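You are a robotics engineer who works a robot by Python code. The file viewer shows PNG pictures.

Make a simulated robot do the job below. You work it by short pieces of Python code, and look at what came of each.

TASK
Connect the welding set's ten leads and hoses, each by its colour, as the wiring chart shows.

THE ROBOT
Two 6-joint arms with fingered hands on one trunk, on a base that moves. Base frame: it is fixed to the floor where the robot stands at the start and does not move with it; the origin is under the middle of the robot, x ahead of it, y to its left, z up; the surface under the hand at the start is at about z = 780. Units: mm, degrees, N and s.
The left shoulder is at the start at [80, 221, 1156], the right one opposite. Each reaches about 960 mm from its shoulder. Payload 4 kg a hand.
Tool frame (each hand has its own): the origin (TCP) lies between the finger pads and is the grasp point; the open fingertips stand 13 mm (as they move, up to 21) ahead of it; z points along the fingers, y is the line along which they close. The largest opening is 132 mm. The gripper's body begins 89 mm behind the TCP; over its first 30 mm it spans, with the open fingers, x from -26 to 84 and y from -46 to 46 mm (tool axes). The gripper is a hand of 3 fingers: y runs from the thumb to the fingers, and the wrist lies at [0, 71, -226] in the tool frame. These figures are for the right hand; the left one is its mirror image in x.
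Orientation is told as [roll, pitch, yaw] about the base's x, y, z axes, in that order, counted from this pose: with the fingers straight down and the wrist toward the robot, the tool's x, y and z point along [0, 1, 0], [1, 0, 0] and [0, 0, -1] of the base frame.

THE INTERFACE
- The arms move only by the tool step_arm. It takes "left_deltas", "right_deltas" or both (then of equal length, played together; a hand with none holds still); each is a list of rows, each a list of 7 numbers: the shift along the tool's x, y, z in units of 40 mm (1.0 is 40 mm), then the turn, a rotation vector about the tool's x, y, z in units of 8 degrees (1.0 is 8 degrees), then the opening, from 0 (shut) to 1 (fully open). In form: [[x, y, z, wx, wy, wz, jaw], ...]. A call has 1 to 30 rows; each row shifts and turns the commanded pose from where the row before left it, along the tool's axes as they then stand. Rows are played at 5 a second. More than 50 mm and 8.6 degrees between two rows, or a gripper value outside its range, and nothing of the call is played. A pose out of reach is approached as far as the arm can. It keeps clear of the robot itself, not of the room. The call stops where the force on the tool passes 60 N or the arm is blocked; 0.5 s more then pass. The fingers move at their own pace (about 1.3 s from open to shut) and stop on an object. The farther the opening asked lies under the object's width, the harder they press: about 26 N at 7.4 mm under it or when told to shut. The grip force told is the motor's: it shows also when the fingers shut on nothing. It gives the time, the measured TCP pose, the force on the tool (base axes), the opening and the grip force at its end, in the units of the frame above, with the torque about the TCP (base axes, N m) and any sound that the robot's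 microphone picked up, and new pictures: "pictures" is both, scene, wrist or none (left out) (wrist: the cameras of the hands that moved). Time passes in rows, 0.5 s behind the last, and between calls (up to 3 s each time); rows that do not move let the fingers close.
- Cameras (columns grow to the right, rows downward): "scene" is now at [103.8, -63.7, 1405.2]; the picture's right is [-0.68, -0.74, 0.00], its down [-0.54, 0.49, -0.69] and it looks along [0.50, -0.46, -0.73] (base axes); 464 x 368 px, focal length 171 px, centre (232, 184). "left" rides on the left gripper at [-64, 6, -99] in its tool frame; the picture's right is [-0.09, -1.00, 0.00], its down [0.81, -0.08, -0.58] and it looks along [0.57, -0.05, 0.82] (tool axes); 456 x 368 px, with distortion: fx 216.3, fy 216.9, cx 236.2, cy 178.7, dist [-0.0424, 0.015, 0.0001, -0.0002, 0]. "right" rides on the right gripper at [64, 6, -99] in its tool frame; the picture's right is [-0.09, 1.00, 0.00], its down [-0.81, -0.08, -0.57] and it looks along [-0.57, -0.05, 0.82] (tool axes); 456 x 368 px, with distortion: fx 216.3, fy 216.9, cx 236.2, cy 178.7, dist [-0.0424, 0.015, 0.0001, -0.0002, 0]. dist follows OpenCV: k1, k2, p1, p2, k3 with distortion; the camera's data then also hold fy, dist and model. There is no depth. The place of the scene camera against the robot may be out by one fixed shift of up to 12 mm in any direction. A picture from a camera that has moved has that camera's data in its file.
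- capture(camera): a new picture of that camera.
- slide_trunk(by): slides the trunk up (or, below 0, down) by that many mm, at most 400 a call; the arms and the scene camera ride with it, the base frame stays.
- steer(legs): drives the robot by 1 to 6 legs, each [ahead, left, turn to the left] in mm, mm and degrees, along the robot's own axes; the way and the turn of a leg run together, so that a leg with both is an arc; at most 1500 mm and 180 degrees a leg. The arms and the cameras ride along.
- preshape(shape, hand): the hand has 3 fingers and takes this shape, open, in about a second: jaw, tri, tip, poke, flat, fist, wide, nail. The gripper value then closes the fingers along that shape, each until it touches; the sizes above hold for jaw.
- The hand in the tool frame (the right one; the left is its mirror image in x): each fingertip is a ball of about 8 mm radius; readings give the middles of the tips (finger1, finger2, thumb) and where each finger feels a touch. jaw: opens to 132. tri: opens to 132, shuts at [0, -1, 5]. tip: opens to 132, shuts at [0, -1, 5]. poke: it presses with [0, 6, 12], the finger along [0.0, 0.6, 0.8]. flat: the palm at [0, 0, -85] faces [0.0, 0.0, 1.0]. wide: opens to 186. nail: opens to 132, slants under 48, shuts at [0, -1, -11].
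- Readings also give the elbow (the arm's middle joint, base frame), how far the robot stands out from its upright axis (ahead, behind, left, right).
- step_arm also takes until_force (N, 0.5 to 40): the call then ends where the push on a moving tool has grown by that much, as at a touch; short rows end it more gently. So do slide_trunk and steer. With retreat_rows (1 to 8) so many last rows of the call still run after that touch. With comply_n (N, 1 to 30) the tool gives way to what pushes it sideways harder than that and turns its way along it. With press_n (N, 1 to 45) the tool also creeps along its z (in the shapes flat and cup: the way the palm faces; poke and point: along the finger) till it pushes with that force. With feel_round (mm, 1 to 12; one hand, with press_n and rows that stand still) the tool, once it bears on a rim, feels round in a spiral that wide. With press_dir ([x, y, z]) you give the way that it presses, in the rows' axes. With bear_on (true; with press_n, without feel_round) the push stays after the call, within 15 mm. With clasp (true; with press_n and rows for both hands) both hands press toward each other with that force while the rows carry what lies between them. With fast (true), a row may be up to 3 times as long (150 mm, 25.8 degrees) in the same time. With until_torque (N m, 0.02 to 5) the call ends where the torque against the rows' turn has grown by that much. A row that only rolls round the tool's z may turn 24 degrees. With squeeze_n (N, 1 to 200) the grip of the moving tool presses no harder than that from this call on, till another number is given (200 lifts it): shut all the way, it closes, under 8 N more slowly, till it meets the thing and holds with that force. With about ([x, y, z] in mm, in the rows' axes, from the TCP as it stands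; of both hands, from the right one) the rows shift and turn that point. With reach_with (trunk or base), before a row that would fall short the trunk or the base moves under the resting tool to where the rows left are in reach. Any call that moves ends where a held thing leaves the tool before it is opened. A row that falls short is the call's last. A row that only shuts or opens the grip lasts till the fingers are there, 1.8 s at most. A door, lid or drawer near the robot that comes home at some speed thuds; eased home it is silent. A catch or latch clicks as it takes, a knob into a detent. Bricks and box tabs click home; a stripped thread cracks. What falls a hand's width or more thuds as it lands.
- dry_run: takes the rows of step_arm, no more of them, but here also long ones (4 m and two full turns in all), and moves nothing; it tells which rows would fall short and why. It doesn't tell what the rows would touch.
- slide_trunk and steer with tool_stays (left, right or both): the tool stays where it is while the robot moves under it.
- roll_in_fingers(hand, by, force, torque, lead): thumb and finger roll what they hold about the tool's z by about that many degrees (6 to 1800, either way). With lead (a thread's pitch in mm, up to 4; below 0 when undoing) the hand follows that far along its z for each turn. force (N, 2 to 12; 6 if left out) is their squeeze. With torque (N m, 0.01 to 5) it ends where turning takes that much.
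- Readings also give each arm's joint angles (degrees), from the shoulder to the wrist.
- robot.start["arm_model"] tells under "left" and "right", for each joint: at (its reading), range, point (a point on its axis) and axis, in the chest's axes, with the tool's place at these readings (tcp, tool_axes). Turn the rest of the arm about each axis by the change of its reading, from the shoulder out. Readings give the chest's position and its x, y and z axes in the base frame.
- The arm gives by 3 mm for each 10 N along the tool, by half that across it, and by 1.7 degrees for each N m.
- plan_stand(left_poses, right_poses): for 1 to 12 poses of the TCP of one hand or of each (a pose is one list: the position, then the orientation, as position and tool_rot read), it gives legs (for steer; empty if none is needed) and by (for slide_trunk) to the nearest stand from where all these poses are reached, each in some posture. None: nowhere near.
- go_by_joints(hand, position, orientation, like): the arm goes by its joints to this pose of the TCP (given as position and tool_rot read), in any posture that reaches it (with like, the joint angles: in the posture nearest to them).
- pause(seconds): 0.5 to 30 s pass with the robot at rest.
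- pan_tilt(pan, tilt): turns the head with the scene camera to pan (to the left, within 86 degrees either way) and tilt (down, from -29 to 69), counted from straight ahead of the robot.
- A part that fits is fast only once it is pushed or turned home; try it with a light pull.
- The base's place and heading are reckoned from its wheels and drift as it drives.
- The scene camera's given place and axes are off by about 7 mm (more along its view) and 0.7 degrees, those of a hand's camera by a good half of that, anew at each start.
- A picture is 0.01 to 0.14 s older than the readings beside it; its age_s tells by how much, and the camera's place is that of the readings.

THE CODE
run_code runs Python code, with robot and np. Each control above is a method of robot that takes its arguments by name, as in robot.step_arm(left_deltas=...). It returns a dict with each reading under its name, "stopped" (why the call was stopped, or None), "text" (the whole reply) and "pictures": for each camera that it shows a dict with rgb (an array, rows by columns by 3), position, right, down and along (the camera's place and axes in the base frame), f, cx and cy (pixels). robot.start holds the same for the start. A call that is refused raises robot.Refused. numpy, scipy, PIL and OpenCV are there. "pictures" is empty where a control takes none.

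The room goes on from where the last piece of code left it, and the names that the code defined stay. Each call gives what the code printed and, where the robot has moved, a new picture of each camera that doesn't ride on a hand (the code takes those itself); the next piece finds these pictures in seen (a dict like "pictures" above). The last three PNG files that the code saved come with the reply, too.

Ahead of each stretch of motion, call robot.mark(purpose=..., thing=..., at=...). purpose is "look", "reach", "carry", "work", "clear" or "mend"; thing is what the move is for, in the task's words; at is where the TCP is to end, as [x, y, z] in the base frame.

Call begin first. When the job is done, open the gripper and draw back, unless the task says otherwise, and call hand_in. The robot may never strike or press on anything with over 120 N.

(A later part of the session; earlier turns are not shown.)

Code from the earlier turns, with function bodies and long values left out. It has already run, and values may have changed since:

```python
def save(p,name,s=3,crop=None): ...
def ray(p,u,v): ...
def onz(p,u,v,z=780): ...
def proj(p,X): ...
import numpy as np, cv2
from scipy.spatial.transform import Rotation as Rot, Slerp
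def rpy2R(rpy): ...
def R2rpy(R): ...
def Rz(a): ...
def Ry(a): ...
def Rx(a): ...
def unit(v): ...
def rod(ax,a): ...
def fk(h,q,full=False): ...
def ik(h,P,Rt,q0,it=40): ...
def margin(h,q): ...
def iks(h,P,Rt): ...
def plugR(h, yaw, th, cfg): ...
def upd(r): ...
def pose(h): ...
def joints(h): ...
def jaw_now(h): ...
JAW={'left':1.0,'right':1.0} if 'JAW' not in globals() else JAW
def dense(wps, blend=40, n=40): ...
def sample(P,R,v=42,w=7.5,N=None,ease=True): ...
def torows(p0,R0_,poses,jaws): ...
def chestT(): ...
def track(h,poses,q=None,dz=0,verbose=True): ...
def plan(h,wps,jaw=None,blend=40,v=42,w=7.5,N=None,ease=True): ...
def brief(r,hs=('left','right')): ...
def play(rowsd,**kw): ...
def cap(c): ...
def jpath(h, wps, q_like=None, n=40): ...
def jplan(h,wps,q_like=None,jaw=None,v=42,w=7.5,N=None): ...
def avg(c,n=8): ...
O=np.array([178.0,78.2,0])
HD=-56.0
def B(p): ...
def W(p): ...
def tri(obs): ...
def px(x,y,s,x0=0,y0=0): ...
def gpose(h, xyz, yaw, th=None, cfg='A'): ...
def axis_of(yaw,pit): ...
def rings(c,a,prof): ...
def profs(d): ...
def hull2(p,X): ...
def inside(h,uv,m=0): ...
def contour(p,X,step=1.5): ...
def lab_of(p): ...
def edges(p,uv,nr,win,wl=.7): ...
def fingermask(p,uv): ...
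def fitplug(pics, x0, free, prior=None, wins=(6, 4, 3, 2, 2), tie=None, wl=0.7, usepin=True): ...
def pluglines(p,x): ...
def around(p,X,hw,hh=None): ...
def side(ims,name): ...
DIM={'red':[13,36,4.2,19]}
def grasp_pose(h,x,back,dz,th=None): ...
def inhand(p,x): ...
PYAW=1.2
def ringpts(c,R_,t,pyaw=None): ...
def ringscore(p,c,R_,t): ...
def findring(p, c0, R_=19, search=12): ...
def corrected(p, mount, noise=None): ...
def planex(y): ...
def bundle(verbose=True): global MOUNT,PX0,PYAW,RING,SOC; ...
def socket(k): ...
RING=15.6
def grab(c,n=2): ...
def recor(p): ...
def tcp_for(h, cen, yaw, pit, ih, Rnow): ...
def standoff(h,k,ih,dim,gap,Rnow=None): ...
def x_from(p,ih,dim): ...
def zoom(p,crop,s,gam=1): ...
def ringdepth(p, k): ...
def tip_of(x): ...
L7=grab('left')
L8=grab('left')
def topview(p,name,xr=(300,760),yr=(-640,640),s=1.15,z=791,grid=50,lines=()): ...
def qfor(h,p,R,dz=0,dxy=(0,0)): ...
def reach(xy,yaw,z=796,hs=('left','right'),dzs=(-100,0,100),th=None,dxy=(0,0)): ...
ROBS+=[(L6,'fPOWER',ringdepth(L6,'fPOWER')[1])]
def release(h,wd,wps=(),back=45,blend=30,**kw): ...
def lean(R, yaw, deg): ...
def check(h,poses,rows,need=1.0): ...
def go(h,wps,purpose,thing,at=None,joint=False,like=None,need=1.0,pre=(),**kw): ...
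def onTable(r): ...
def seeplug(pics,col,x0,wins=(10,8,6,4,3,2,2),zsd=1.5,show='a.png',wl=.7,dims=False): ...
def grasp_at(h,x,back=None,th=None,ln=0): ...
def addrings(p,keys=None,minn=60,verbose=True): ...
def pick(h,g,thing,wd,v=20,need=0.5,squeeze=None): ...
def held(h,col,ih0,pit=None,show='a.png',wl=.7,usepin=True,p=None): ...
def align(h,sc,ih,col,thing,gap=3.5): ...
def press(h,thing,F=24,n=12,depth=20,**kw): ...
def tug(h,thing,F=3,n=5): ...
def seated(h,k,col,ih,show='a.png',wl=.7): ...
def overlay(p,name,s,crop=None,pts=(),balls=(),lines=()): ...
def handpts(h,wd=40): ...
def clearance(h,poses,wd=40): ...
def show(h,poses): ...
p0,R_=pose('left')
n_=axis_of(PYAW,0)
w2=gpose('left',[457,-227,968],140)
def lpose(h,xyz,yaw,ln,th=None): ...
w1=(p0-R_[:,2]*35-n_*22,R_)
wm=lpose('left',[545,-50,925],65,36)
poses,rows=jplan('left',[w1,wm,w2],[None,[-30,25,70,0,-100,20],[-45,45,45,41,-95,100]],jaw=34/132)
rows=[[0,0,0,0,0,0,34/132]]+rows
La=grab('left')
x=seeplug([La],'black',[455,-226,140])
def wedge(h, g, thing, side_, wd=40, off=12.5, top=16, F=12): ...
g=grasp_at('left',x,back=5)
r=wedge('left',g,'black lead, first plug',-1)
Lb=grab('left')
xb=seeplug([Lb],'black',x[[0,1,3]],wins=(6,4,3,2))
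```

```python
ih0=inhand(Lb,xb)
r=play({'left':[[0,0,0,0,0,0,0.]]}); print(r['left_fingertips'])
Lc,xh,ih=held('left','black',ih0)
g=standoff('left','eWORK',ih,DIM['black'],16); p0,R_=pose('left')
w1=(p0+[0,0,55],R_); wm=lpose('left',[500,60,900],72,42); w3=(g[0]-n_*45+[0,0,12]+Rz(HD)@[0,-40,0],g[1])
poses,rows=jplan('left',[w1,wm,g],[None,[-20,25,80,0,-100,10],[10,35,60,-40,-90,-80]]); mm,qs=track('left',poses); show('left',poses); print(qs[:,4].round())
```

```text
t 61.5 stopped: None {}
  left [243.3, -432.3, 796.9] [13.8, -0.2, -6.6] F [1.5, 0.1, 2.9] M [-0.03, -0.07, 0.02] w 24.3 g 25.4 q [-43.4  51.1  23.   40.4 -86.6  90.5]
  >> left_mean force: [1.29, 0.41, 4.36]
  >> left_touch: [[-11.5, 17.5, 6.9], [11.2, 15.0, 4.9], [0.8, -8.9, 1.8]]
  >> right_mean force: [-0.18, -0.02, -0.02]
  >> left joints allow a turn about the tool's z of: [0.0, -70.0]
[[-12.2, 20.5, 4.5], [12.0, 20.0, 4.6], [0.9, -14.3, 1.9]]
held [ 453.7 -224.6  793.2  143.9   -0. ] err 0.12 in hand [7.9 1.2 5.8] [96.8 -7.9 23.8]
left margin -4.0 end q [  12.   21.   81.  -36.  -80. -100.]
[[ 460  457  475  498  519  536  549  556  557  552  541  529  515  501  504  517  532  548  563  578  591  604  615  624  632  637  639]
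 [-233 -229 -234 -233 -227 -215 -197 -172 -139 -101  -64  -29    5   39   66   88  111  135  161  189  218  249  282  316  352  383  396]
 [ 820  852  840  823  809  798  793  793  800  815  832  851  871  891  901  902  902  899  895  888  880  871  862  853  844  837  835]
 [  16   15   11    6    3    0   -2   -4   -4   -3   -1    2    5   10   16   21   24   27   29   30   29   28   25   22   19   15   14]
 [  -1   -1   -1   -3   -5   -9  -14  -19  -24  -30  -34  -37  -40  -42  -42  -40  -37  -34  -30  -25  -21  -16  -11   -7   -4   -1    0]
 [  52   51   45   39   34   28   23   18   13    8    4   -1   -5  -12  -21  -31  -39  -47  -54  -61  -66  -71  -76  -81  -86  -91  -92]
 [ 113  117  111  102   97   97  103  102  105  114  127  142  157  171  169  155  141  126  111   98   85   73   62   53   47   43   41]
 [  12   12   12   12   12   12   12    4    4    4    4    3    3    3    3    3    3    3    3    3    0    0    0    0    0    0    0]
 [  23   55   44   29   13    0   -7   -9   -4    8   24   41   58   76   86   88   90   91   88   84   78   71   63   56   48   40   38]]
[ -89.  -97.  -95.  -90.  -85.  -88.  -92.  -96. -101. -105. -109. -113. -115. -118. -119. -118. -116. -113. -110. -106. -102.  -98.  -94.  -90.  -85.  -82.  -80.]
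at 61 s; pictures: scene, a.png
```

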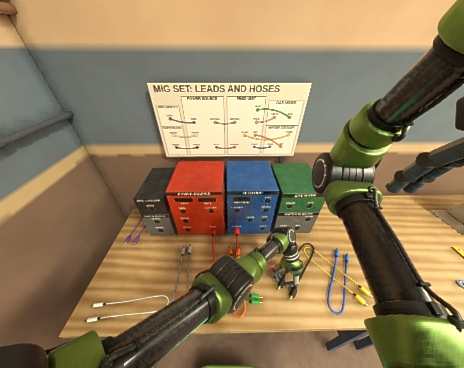

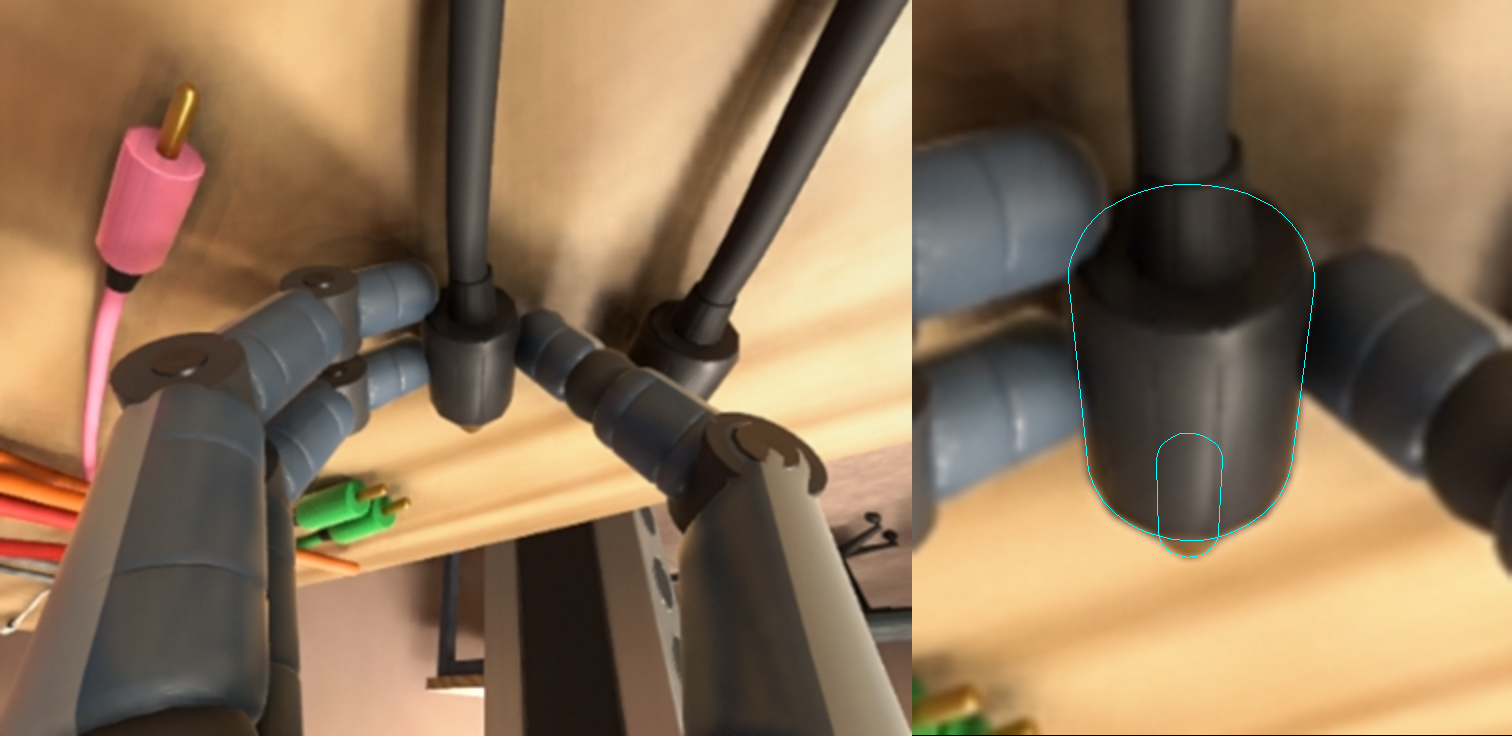

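```python
lib12 = r'''
def yaw_of(h,R):
    a=Rz(-HD)@R[:,0]*(1 if h=='left' else -1); return np.degrees(np.arctan2(a[1],a[0]))
def lplan(h,wps,yaws=None,jaw=None,blend=45,v=42,w=7.5,lim=-109,hold=(0.0,1.0),N=None,start=None,q0=None):
    # Cartesian path through wps; the hand turns about the upright by the way given in yaws (start,end) and leans where the wrist needs it
    p0,R_=pose(h) if start is None else start
    P,_=dense([(p0,R_)]+[(p,R_) for p,_ in wps],blend); R1=wps[-1][1]
    s=np.r_[0,np.cumsum(np.linalg.norm(np.diff(P,axis=0),axis=1))]; s/=s[-1]; u=np.linspace(0,1,49)
    P=np.array([np.interp(u,s,P[:,i]) for i in range(3)]).T
    y0,y1=yaw_of(h,R_),yaw_of(h,R1)
    if yaws is not None: y0+=360*round((yaws[0]-y0)/360); y1+=360*round((yaws[1]-y1)/360)
    else: y1=y0+(y1-y0+180)%360-180
    f=np.clip((u-hold[0])/(hold[1]-hold[0]),0,1); f=.6*f+.4*f*f*(3-2*f)
    base=Slerp([0,1],Rot.from_matrix([Rz(-y0)@R_,Rz(-y1)@R1]))(f).as_matrix(); Y=y0+(y1-y0)*f
    Rs=[Rz(y)@b for y,b in zip(Y,base)]; c,C=chestT(); q=joints(h) if q0 is None else q0; L=np.zeros(len(u)); l=0
    for i in range(1,len(u)-1):
        l=max(0,l-8)
        while l<70:
            qn,ok=ik(h,C.T@(P[i]-c),C.T@(lean(Rs[i],Y[i],l) if l else Rs[i]),q)
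            if not ok or qn[4]>=lim: break
            l+=2
        L[i]=l
        if ok: q=qn
    if L.max()>0:
        k=int(L.argmax()); env=np.r_[np.maximum.accumulate(L[:k+1]),np.maximum.accumulate(L[:k:-1])[::-1]]
        for _ in range(60):
            sm=env.copy(); sm[1:-1]=np.maximum((env[:-2]+2*env[1:-1]+env[2:])/4,L[1:-1]); env=sm
        L=env
    Rs=Rot.from_matrix(np.array([lean(R,y,l) if l>1e-3 else R for R,y,l in zip(Rs,Y,L)]))
    poses=sample(P,Rs,v,w,N); poses[-1]=(np.array(wps[-1][0],float),R1)
    print('  max lean %.0f'%L.max(),end=' ')
    return poses,torows(p0,R_,poses,[JAW[h] if jaw is None else jaw]*len(poses))
def run(h,poses,rows,purpose,thing,at=None,need=1.0,wall=4,floor=-2,pre=()):
    rows=list(pre)+rows; c=clearance(h,poses)
    print('clear of units %.0f, bench %.0f'%(c[:,0].min(),c[:,2].min()),end='; ')
    if c[:,0].min()<wall or c[:,2].min()<floor: show(h,poses); raise RuntimeError('too close; nothing moved')
    check(h,poses,rows,need)
    robot.mark(purpose=purpose,thing=thing,at=np.round(poses[-1][0] if at is None else at).tolist())
    r=play({h:rows}); print('  bench',B(r[h+'_position']),'aim',B(poses[-1][0]),len(rows),'rows')
    assert np.linalg.norm(np.array(r[h+'_position'])-poses[-1][0])<8,'fell short'
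    return r
def Wp(*xyz): return (W(xyz),None)
'''
exec(lib12); open('lib12.py','w').write(lib12)
poses,rows=lplan('left',[(p0+[0,0,75],None),Wp(490,50,900),Wp(580,370,865),g],yaws=(140,0),hold=(0.04,0.92),blend=[45,120,50]); mm,qs=track('left',poses); show('left',poses); print(qs[:,4].round())
```

```text
max lean 60 left margin 6.0 end q [  12.   21.   81.  -36.  -80. -100.]
[[ 460  460  460  461  463  465  466  468  471  474  477  480  484  489  493  499  504  511  518  525  533  539  545  551  558  565  576  600  627  639]
 [-231 -231 -227 -216 -201 -185 -169 -154 -130 -101  -70  -40  -12   15   42   68   95  122  149  176  203  226  246  268  291  317  348  378  391  396]
 [ 810  834  853  867  874  877  878  880  882  885  888  891  893  894  894  894  893  891  889  886  883  881  879  876  874  871  866  855  841  835]
 [  14   14   14   14   14   14   14   14   14   14   14   14   14   14   14   14   14   14   14   14   14   14   14   14   14   14   14   14   14   14]
 [  -4  -11  -18  -25  -32  -39  -45  -52  -57  -60  -60  -59  -57  -54  -52  -50  -48  -46  -44  -42  -39  -34  -28  -23  -17  -12   -7   -3   -1    0]
 [  49   48   46   43   40   37   34   31   26   19   12    5   -2   -9  -16  -23  -31  -38  -45  -52  -58  -64  -69  -73  -78  -83  -88  -92  -92  -92]
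 [ 128  147  168  189  203  205  208  212  214  213  209  205  201  196  189  181  173  165  156  148  139  132  126  121  116  112  104   81   53   41]
 [  12   12   12   12    4    4    4    4    4    1    1    1    1    0    0    0    3    3    3    3    3    3    3    3    3    3    0    0    0    0]
 [  15   35   51   62   67   65   59   54   52   52   55   59   63   66   69   70   71   72   72   71   71   72   72   72   72   72   70   59   44   38]]
[ -89.  -93.  -98. -102. -106. -108. -109. -109. -109. -109. -108. -108. -107. -107. -107. -106. -106. -107. -107. -108. -108. -109. -109. -107. -104. -100.  -94.  -86.  -82.  -80.]
at 61 s; pictures: none, as the robot has not moved
```

```python
robot.mark(purpose='carry',thing='black lead, first plug, to EARTH BLOCK WORK',at=g[0].round().tolist())
r=upd(robot.slide_trunk(by=110)); brief(r,('left',)); print(r['left_fingertips'])
Lc,xh,ih=held('left','black',ih)
g=standoff('left','eWORK',ih,DIM['black'],16)
poses,rows=lplan('left',[Wp(510,50,915),Wp(585,370,865),g],yaws=(140,0),hold=(0.0,0.92),blend=[120,50]); mm,qs=track('left',poses); show('left',poses)
```

```text
t 63.4 stopped: None {}
  left [243.9, -430.5, 904.9] [14.1, -0.1, -6.6] F [0.6, 0.5, -1.2] M [0.04, 0.05, -0.02] w 22.9 g 26.2 q [-43.4  51.5  21.8  40.6 -86.2  90. ]
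  >> left_touch: [[-7.8, 14.2, 5.8], [10.9, 13.9, 4.9], [-0.1, -9.7, 1.8]]
[[-12.2, 20.5, 4.5], [12.0, 20.0, 4.6], [0.9, -14.3, 1.9]]
held [ 452.9 -226.4  904.7  145.3    0.3] err 0.44 in hand [ 6.3 -1.1  1.8] [ 96.6 -10.3  23.7]
  max lean 40 left margin 6.1 end q [ 12.  23.  59. -39. -63. -88.]
[[ 462  468  472  477  481  484  488  493  498  503  509  514  519  525  530  535  540  545  551  556  563  571  581  604  630  641]
 [-211 -180 -154 -131 -110  -90  -68  -43  -16   11   37   62   87  112  135  157  178  200  223  248  276  309  346  376  389  394]
 [ 906  907  908  908  909  910  911  911  912  911  910  909  907  904  901  898  895  892  888  884  880  875  868  854  838  831]
 [  14   14   14   14   14   14   14   14   14   14   14   14   14   14   14   14   14   14   14   14   14   14   14   14   14   14]
 [  -3   -8  -14  -19  -25  -30  -35  -39  -40  -40  -39  -37  -35  -33  -29  -25  -21  -16  -12   -8   -5   -2   -1    0    0    0]
 [  47   41   36   32   27   22   17   11    4   -4  -11  -18  -25  -32  -39  -45  -50  -56  -62  -68  -75  -82  -89  -94  -94  -94]
 [ 121  131  145  162  176  176  176  175  172  168  161  154  146  139  132  126  121  116  112  110  107  105   99   78   51   40]
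 [  12   12   12   12    4    4    4    4    4    4    3    3    3    3    3    3    3    3    3    3    3    3    0    0    0    0]
 [ 110  109  108  106  104  103  102   99   98   98   99   99   98   96   95   93   92   90   89   87   84   78   71   57   41   34]]
at 63 s; pictures: scene, a.png
```

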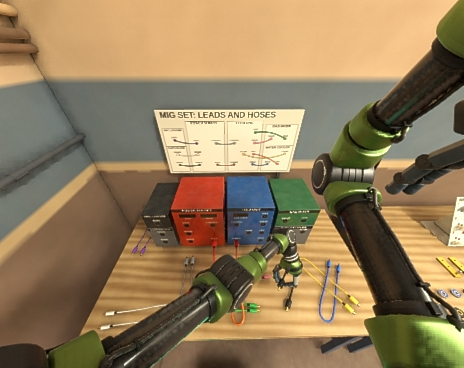

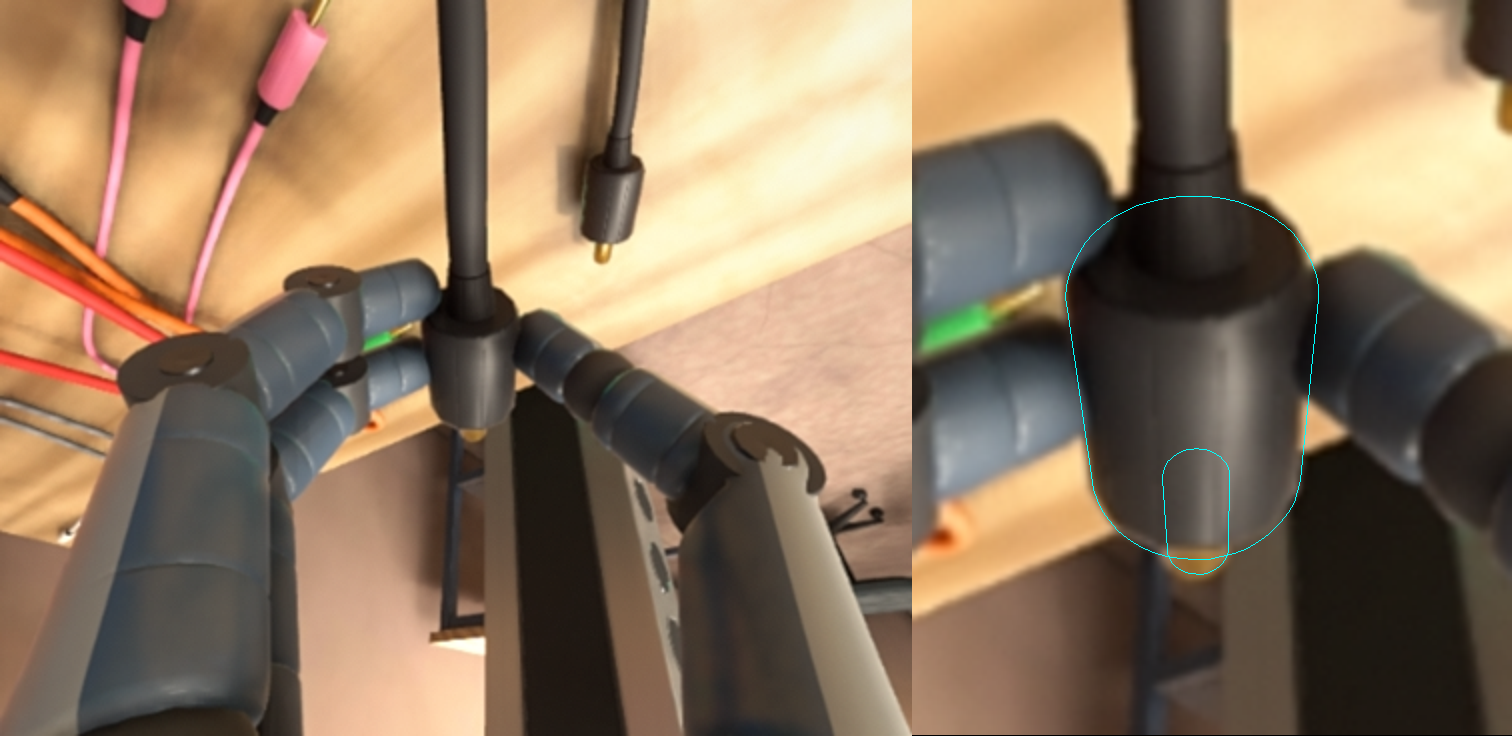

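```python
r=run('left',poses,rows,'carry','black lead, first plug, to EARTH BLOCK WORK')
Ld=grab('left'); ims=[]
for pit in (-4,0,3,6,9,13):
    x0=x_from(Ld,ih,DIM['black']); x0[4]=pit
    x_,e=fitplug([Ld],x0,range(4),wins=(6,4,3,2,2)); print(pit,x_[:5],round(e,3),'tip',tip_of(x_),inhand(Ld,x_)[0])
    q=dict(Ld); q['rgb']=(255*(Ld['rgb']/255.)**.6).astype(np.uint8); ims.append(overlay(q,None,4,(205,115,270,250),lines=pluglines(Ld,x_)))
side(ims,'a.png'); overlay(Ld,'b.png',2.5)
sc,f=ringdepth(Ld,'eWORK'); print(sc,f['n'],f['err'],r['left_fingertips'])
```

```text
clear of units 40, bench 34; left margin 6.1 end q [ 12.  23.  59. -39. -63. -88.]
t 69.2 stopped: None {}
  left [863.6, -235.4, 829.2] [14.1, -0.4, -149.9] F [-2.1, -0.7, -0.5] M [0.02, 0.03, 0.15] w 22.0 g 26.3 q [ 11.7  22.4  60.1 -39.  -63.3 -88.5]
  >> left_touch: [[-11.0, 15.9, 4.1], [10.7, 15.2, 5.2], [0.5, -7.8, 2.1]]
  >> left joints allow a turn about the tool's z of: [60.0, -90.0]
  bench [643.4 393.  829.2] aim [641.2 394.  831.2] 26 rows
-4 [650.8 392.5 830.3   6.4  -4. ] 0.337 tip [685.4 396.4 827.8] [7.5 0.  0.8]
0 [651.  392.4 829.3   6.8   0. ] 0.364 tip [685.7 396.5 829.3] [7.4 0.1 1.8]
3 [652.9 392.2 828.    8.    3. ] 0.352 tip [687.4 397.1 829.9] [9.  0.1 3.4]
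6 [651.9 392.1 828.1   9.1   6. ] 0.38 tip [686.2 397.6 831.8] [8.  0.3 3.1]
9 [652.4 392.  827.2   9.5   9. ] 0.273 tip [686.5 397.7 832.7] [8.4 0.4 4.2]
13 [653.4 391.7 825.8  10.4  13. ] 0.288 tip [686.8 397.9 833.6] [8.9 0.6 5.8]
[700.2 398.4 831. ] 73 0.1004327522426222 [[-12.1, 19.5, 4.0], [12.0, 20.0, 4.6], [-0.2, -14.9, 2.1]]
at 69 s; pictures: scene, a.png, b.png
```

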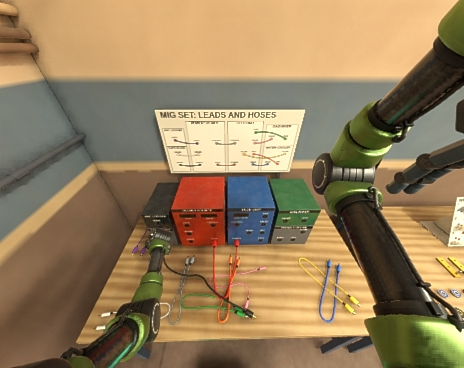

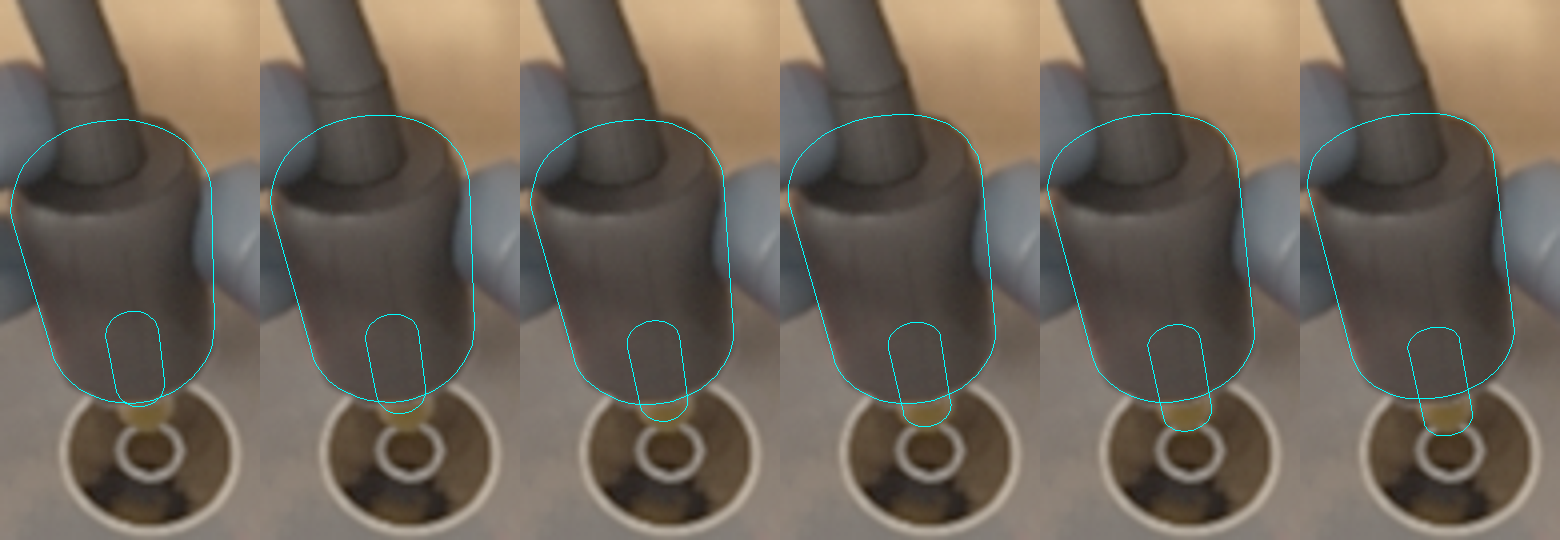

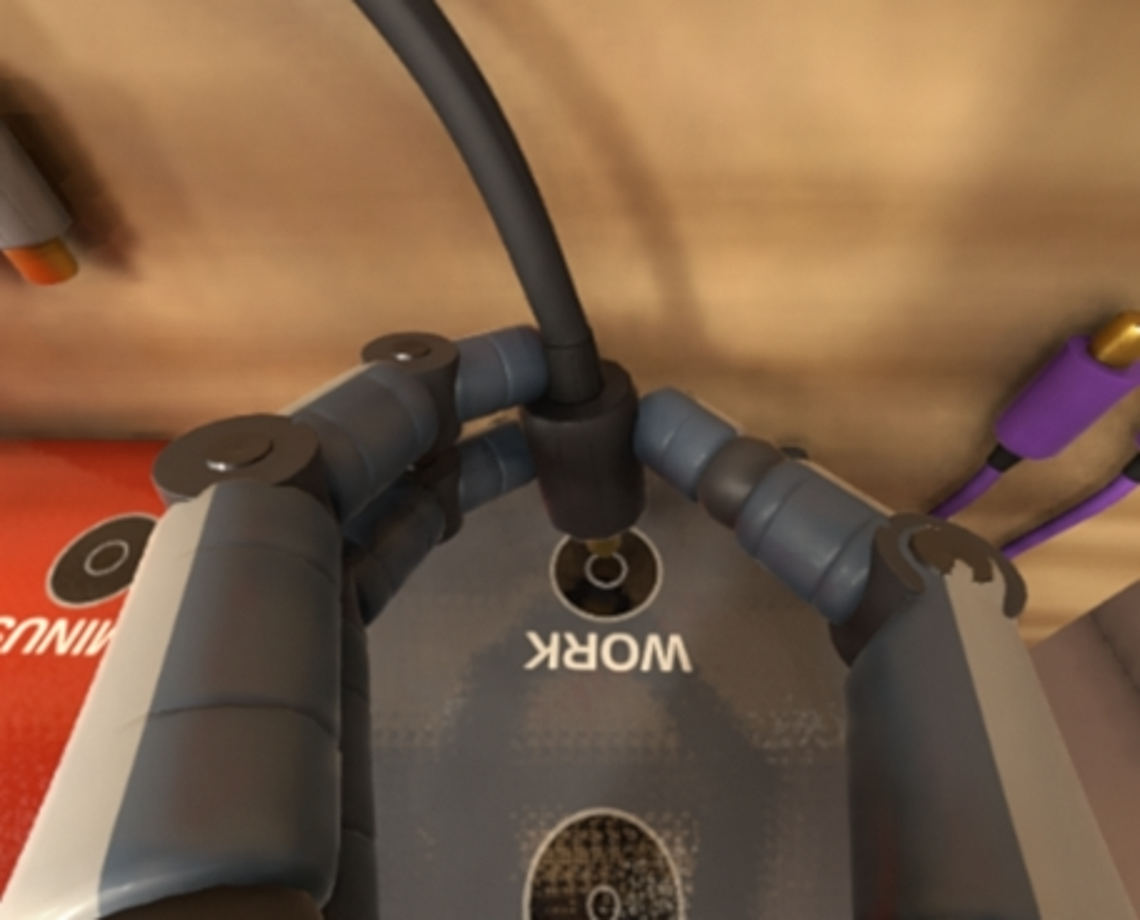

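```python
x0=x_from(Ld,ih,DIM['black']); x0[4]=9; x0[3]=9.5; x0[:3]=[652.4,392,827.2]
xh,e=fitplug([Ld],x0,range(5),wins=(3,2,2,2),prior={4:2}); ih=inhand(Ld,xh); print(xh,e,tip_of(xh),ih[0],ih[1]*100)
d=DIM['black']
for pit in (0,2,4):
    a=axis_of(PYAW,pit)
    gi=tcp_for('left',W(sc)-a*(d[1]/2),PYAW,pit,ih,pose('left')[1]); Pn,rad=handpts('left',24)
    X=(gi[0]+Pn@gi[1].T-O)@Rz(HD); print(pit,R2rpy(Rz(-HD)@gi[1]),(planex(X[:,1])-X[:,0]-rad).round())
S6=grab('scene'); topview(S6,'a.png'); save(S6,'b.png',6,(110,170,290,330))
```

```text
[652.8 391.8 826.7   9.7  10.2  12.6  34.5   4.1  17.7] 0.23571850679337644 [686.7 397.7 832.9] [8.5 0.5 4.7] [ 97.1 -23.1   6. ]
0 [   4.    -2.1 -101.2] [ 9. 32. 11. 11. 38.  1.  9. -5.  0.  0. 74. 59. -4.]
2 [   6.    -1.5 -101.3] [ 9. 32. 11. 12. 39.  2. 13. -1.  5.  6. 78. 63.  4.]
4 [   7.9   -0.9 -101.3] [ 9. 32. 11. 13. 40.  3. 16.  2. 10. 12. 81. 67. 12.]
at 69 s; pictures: a.png, b.png
```

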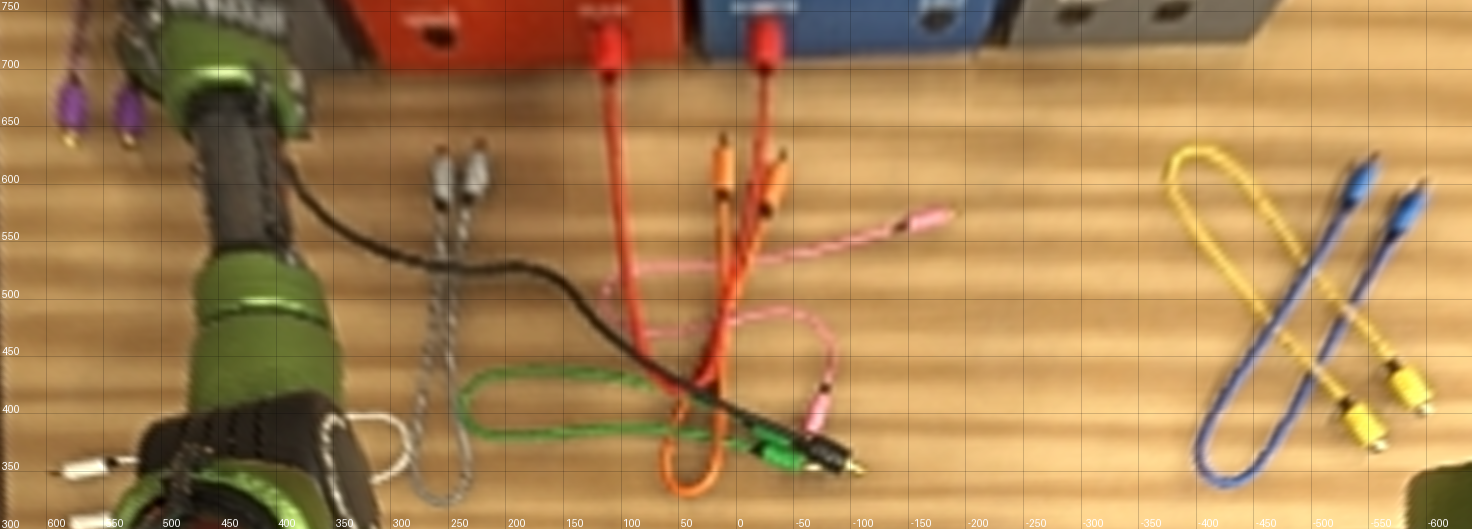

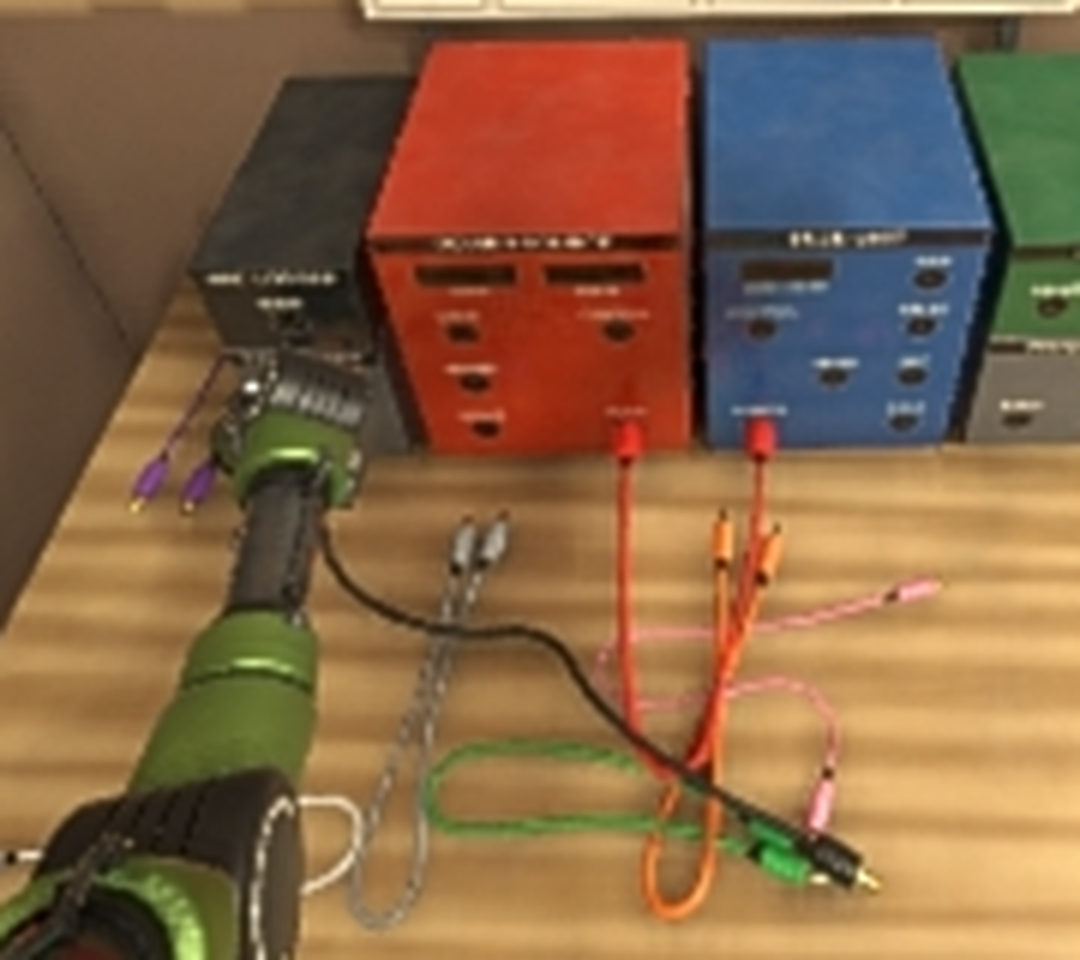

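```python
def align(h,sc,ih,col,thing,gap=3.5,pit=0,dyaw=0):
    d=DIM[col]; n=axis_of(PYAW,0); a=axis_of(PYAW+dyaw,pit)
    g=tcp_for(h,W(sc)-n*gap-a*(d[1]/2+d[3]),PYAW+dyaw,pit,ih,pose(h)[1])
    poses,rows=plan(h,[g],v=12,w=3.5); check(h,poses,rows,0.3); print('  shift',B(g[0])-B(pose(h)[0]),'clear at the end %.0f'%clearance(h,[(g[0]+(gap+d[3])*n,g[1])],24)[0,0])
    robot.mark(purpose='carry',thing=thing,at=(g[0]+(gap+d[3])*n).round().tolist())
    return play({h:rows})
def refit(h,col,ih,k=None,pits=(-6,-3,0,3,6,9),show='a.png',wl=.7,p=None,gam=.7):
    p=p or grab(h); d=DIM[col]; x00=x_from(p,ih,d); out=[]
    for dp in pits:
        x0=x00.copy(); x0[4]+=dp
        x_,e=fitplug([p],x0,range(4),wins=(6,4,3,2),wl=wl); out.append((e,x_))
    print('  pitch scan',[(round(x_[4],1),round(e,2),tip_of(x_).round(1).tolist()) for e,x_ in out])
    e,x=min(out,key=lambda t:t[0]); x,e=fitplug([p],x,range(5),wins=(2,2),prior={4:1.5},wl=wl); ih=inhand(p,x)
    print('held',x[:5],'err %.2f'%e,'tip',tip_of(x),'in hand',ih[0],ih[1]*100); sc=None; L=pluglines(p,x)
    if k:
        sc,f=ringdepth(p,k); print('socket',sc,'(map',socket(k),') ring pts',f['n'],'err %.2f'%f['err'],' socket - tip',sc-tip_of(x)); L=L+[ringpts(sc,RING,np.linspace(0,6.3,40))]
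        p['ring']=f
    q=dict(p); q['rgb']=(255*(p['rgb']/255.)**gam).astype(np.uint8)
    side([overlay(p,None,1.6),overlay(q,None,4,(190,105,290,252)),overlay(q,None,4,(190,105,290,252),lines=L)],show)
    return p,x,ih,sc
ROBS.append((Ld,'eWORK',f))
r=align('left',sc,ih,'black','black lead, first plug, into WORK',pit=4,dyaw=2)
Le,xh,ih,sc2=refit('left','black',ih,'eWORK',pits=(-3,0,3))
```

```text
left margin 48.9 end q [ 12.  29.  51. -38. -62. -96.]
  shift [9.6 4.8 2.8] clear at the end 4
t 70.6 stopped: None {}
  left [872.9, -238.9, 833.6] [7.9, -1.2, -155.1] F [-2.7, 0.2, -1.3] M [0.0, -0.01, 0.13] w 22.2 g 26.5 q [ 12.1  28.   52.9 -37.5 -63.5 -96.5]
  >> left_touch: [[-10.0, 15.6, 3.5], [10.2, 15.0, 4.6], [1.4, -8.5, 1.8]]
  >> left joints allow a turn about the tool's z of: [50.0, -50.0]
  pitch scan [(np.float64(1.0), 0.33, [697.4, 397.9, 829.7]), (np.float64(4.0), 0.32, [697.2, 398.0, 830.6]), (np.float64(7.0), 0.46, [697.0, 398.7, 832.5])]
held [662.2 395.4 828.4   4.    3.5] err 0.25 tip [697.  397.9 830.6] in hand [10.3  1.5  6.7] [ 97.2 -22.5   6.8]
socket [701.1 397.5 830.3] (map [698.7 396.6 831. ] ) ring pts 68 err 0.10  socket - tip [ 4.  -0.4 -0.2]
at 71 s; pictures: scene, a.png
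```

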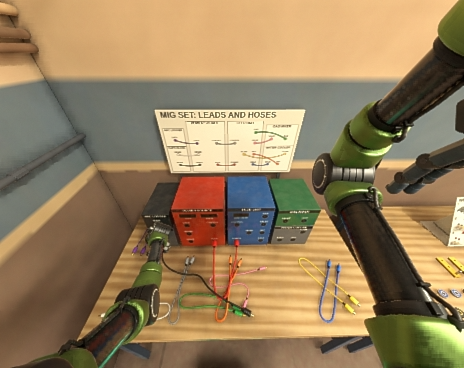

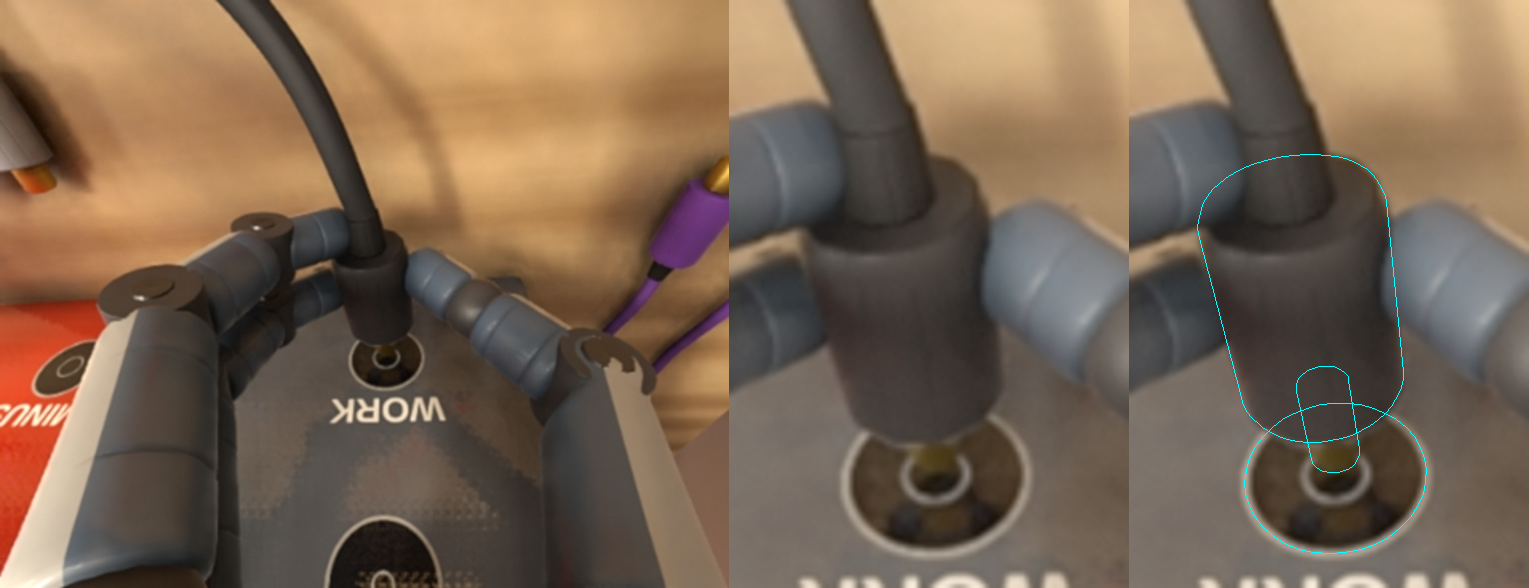

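```python
r=press('left','black lead, first plug, pressed home in WORK',F=23)
Lf=seated('left','eWORK','black',ih)
```

```text
t 73.1 stopped: None {}
  left [884.4, -252.9, 831.9] [7.1, -1.4, -155.4] F [-14.1, 18.8, 4.6] M [-0.01, 0.05, 0.0] w 22.8 g 26.2 q [ 11.8  34.2  41.9 -38.9 -60.5 -93.8]
  >> left_mean force: [-8.6, 9.3, 1.54]
  >> left_touch: [[-9.1, 17.0, 3.6], [10.3, 17.3, 5.0], [1.1, -7.0, 1.7]]
  >> right_mean force: [-0.01, 0.03, 0.12]
  >> left joints allow a turn about the tool's z of: [50.0, -20.0]
  went [18.   1.7 -1.7] F [-23.5  -1.2   4.6]
  front face to panel 7.0 off axis [-2.1  1. ] ring pts 60 in hand [6.3 2.3 1. ]
at 73 s; pictures: scene, a.png
```

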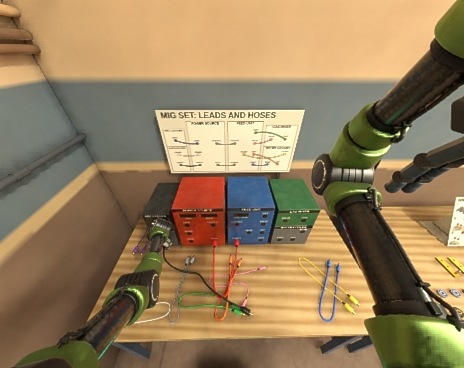

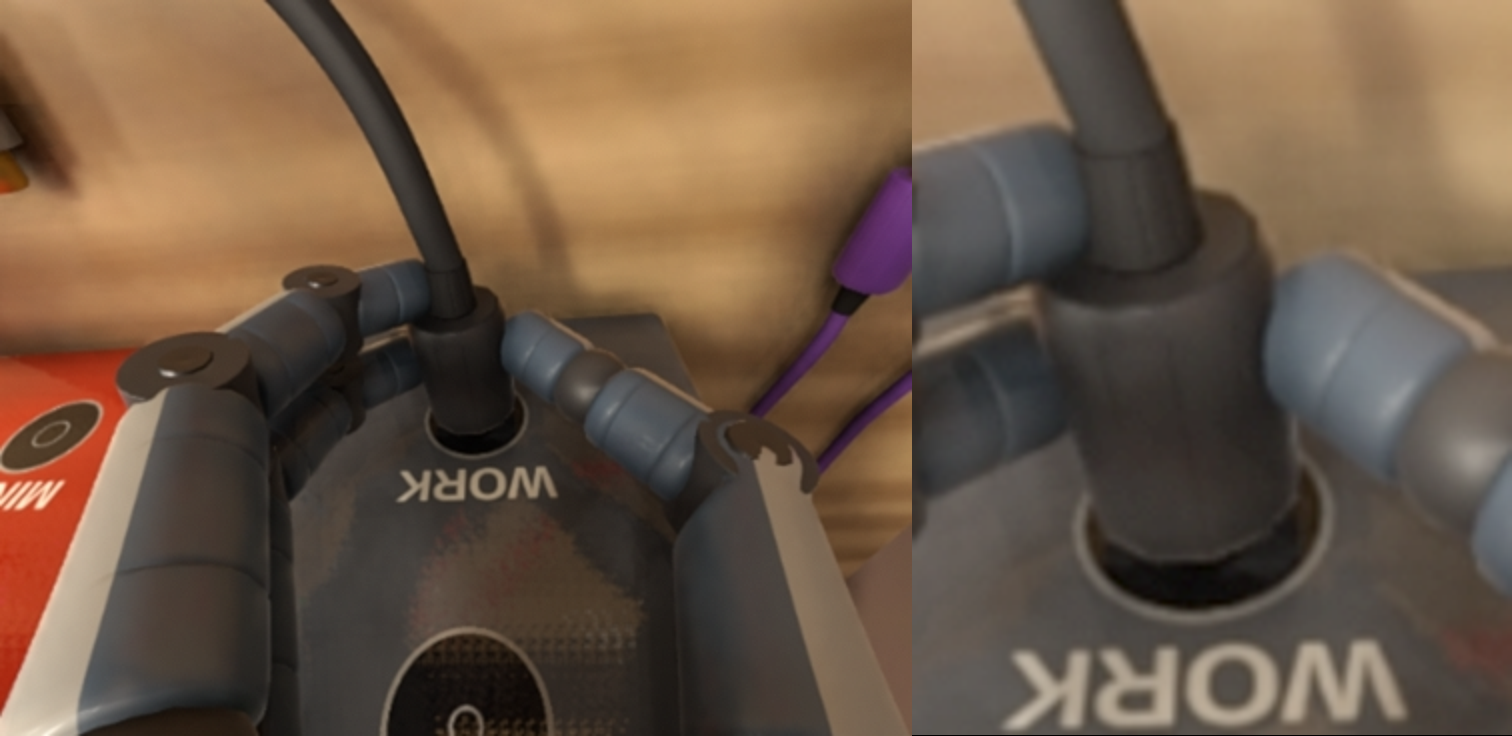

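```python
r=press('left','black lead, first plug, pressed home in WORK',F=32,n=7,depth=6)
Lf=seated('left','eWORK','black',ih)
```

```text
t 75.1 stopped: None {}
  left [888.0, -255.0, 831.8] [6.8, -1.3, -155.5] F [-18.9, 26.5, 5.7] M [0.01, 0.08, -0.19] w 23.3 g 25.7 q [ 11.8  35.8  39.  -39.3 -59.8 -93.2]
  >> left_mean force: [-17.28, 24.52, 6.1]
  >> left_touch: [[-9.5, 18.5, 3.9], [9.8, 17.2, 4.5], [0.7, -5.6, 1.6]]
  >> right_mean force: [0.09, 0.0, -0.16]
  >> left joints allow a turn about the tool's z of: [50.0, -20.0]
  went [ 3.8  1.8 -0.1] F [-32.5  -0.9   5.7]
  front face to panel 10.1 off axis [-0.4 10.1] ring pts 60 in hand [ 1.4  5.1 -9.2]
at 75 s; pictures: scene, a.png
```

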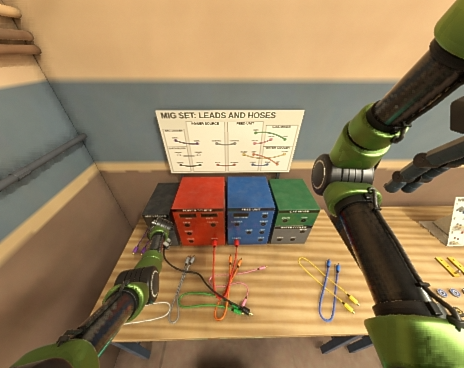

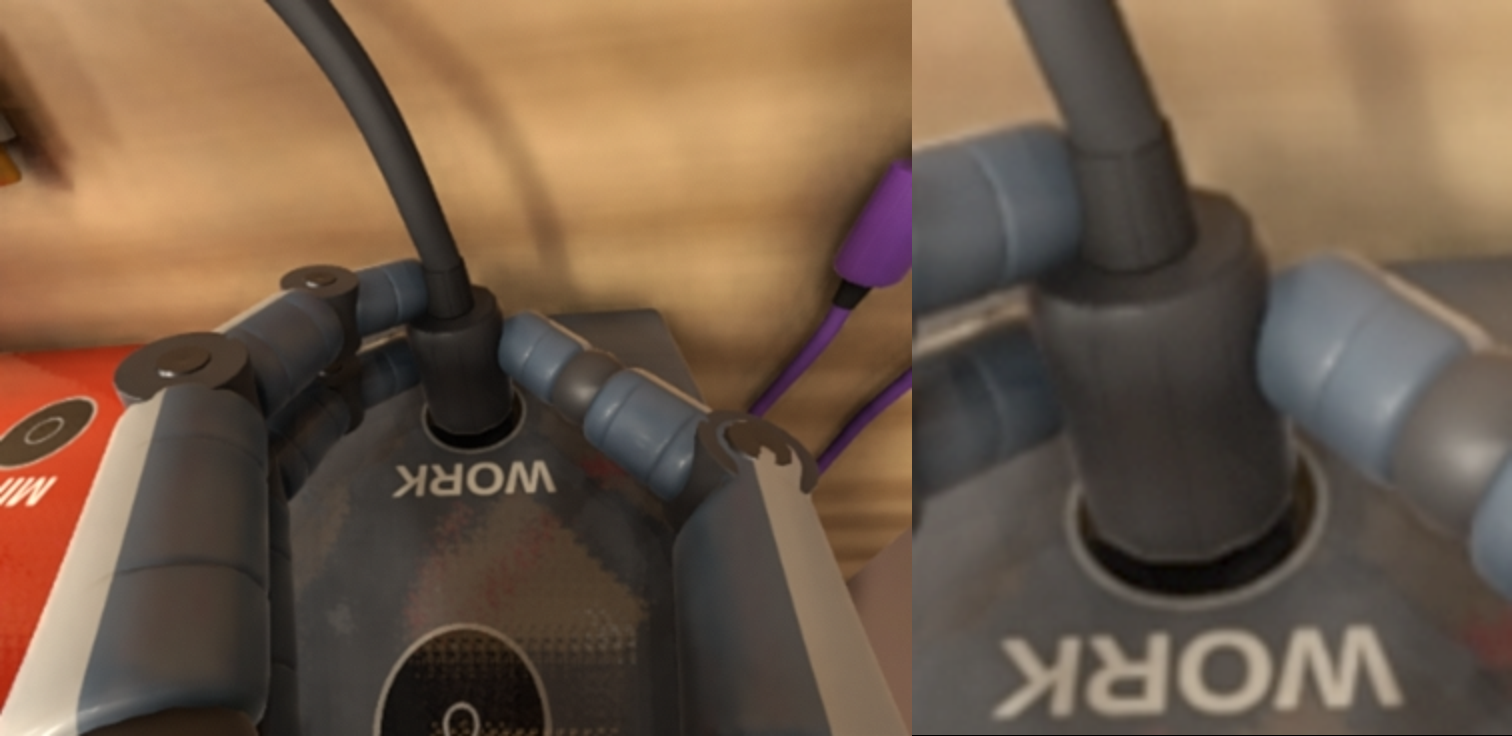

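```python
def inhole(p,k,col,yaws=(0,5),pits=(-4,0,4,8),gap0=4,wl=.7,show='a.png'):
    sc,f=ringdepth(p,k); d=DIM[col]; out=[]
    def tie(x):   # x[0]: gap, axis through the hole's centre (x[1], x[2] = offsets there)
        a=Rz(-HD)@axis_of(x[3],x[4]); x[:3]=sc+[0,x[1],x[2]]-a*(x[0]+d[1]/2)
    for y in yaws:
        for pt in pits:
            x,e=fitplug([p],np.r_[gap0,0,0,PYAW+y,pt,d],range(5),prior={1:.25,2:.25},tie=tie,wins=(4,3,2,2),usepin=False,wl=wl); out.append((e,x))
    out.sort(key=lambda t:t[0])
    for e,x in out[:5]: print('  err %.2f gap %.1f yaw %.1f pitch %.1f'%(e,sc[0]-x[0]-d[1]/2,x[3]-PYAW,x[4]),'middle off',x[1:3]-sc[1:3],inhand(p,x)[0])
    x=out[0][1]; q=dict(p); q['rgb']=(255*(p['rgb']/255.)**.6).astype(np.uint8)
    if show: side([overlay(q,None,6,(190,115,290,245)),overlay(q,None,6,(190,115,290,245),lines=pluglines(p,x)[:1]+[ringpts(sc,RING,np.linspace(0,6.3,40))])],show)
    return x,sc
xi,sc_=inhole(Lf,'eWORK','black')
print('red for comparison'); inhole(recor(L7),'fPOWER','red',show=None); inhole(recor(L8),'fPOWER','red',gap0=0,show=None);
```

```text
err 0.27 gap 4.7 yaw 2.7 pitch 3.7 middle off [-1.9  1.1] [5.9 5.5 0.4]
  err 0.28 gap 4.3 yaw 2.9 pitch 6.0 middle off [-2.   0.5] [6.2 5.5 1. ]
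  err 0.28 gap 4.8 yaw 2.8 pitch 3.3 middle off [-2.   1.2] [5.8 5.6 0.3]
  err 0.29 gap 4.8 yaw 2.8 pitch 3.3 middle off [-2.   1.2] [5.8 5.6 0.3]
  err 0.29 gap 4.3 yaw 2.9 pitch 6.0 middle off [-2.   0.5] [6.2 5.6 1. ]
red for comparison
  err 0.10 gap 5.0 yaw -0.0 pitch 3.7 middle off [-0.9  0. ] [ 1.7 -0.2  2.9]
  err 0.15 gap 5.8 yaw -0.4 pitch 3.7 middle off [-0.8  0.5] [ 1.  -0.2  2.3]
  err 0.15 gap 5.8 yaw -0.4 pitch 3.7 middle off [-0.8  0.5] [ 1.  -0.2  2.3]
  err 0.15 gap 5.8 yaw -0.4 pitch 3.7 middle off [-0.8  0.5] [ 1.  -0.2  2.3]
  err 0.15 gap 5.8 yaw -0.4 pitch 3.7 middle off [-0.8  0.5] [ 1.  -0.2  2.3]
  err 0.12 gap 0.5 yaw 0.1 pitch 2.7 middle off [-0.9  0.7] [ 1.3 -1.4  3.3]
  err 0.12 gap 0.5 yaw 0.1 pitch 2.7 middle off [-0.9  0.7] [ 1.3 -1.4  3.3]
  err 0.12 gap 0.5 yaw 0.1 pitch 2.7 middle off [-0.9  0.7] [ 1.3 -1.4  3.3]
  err 0.12 gap 0.5 yaw 0.1 pitch 2.7 middle off [-0.9  0.7] [ 1.3 -1.4  3.3]
  err 0.13 gap 0.5 yaw 0.1 pitch 2.7 middle off [-0.9  0.8] [ 1.3 -1.4  3.3]
at 75 s; pictures: a.png
```

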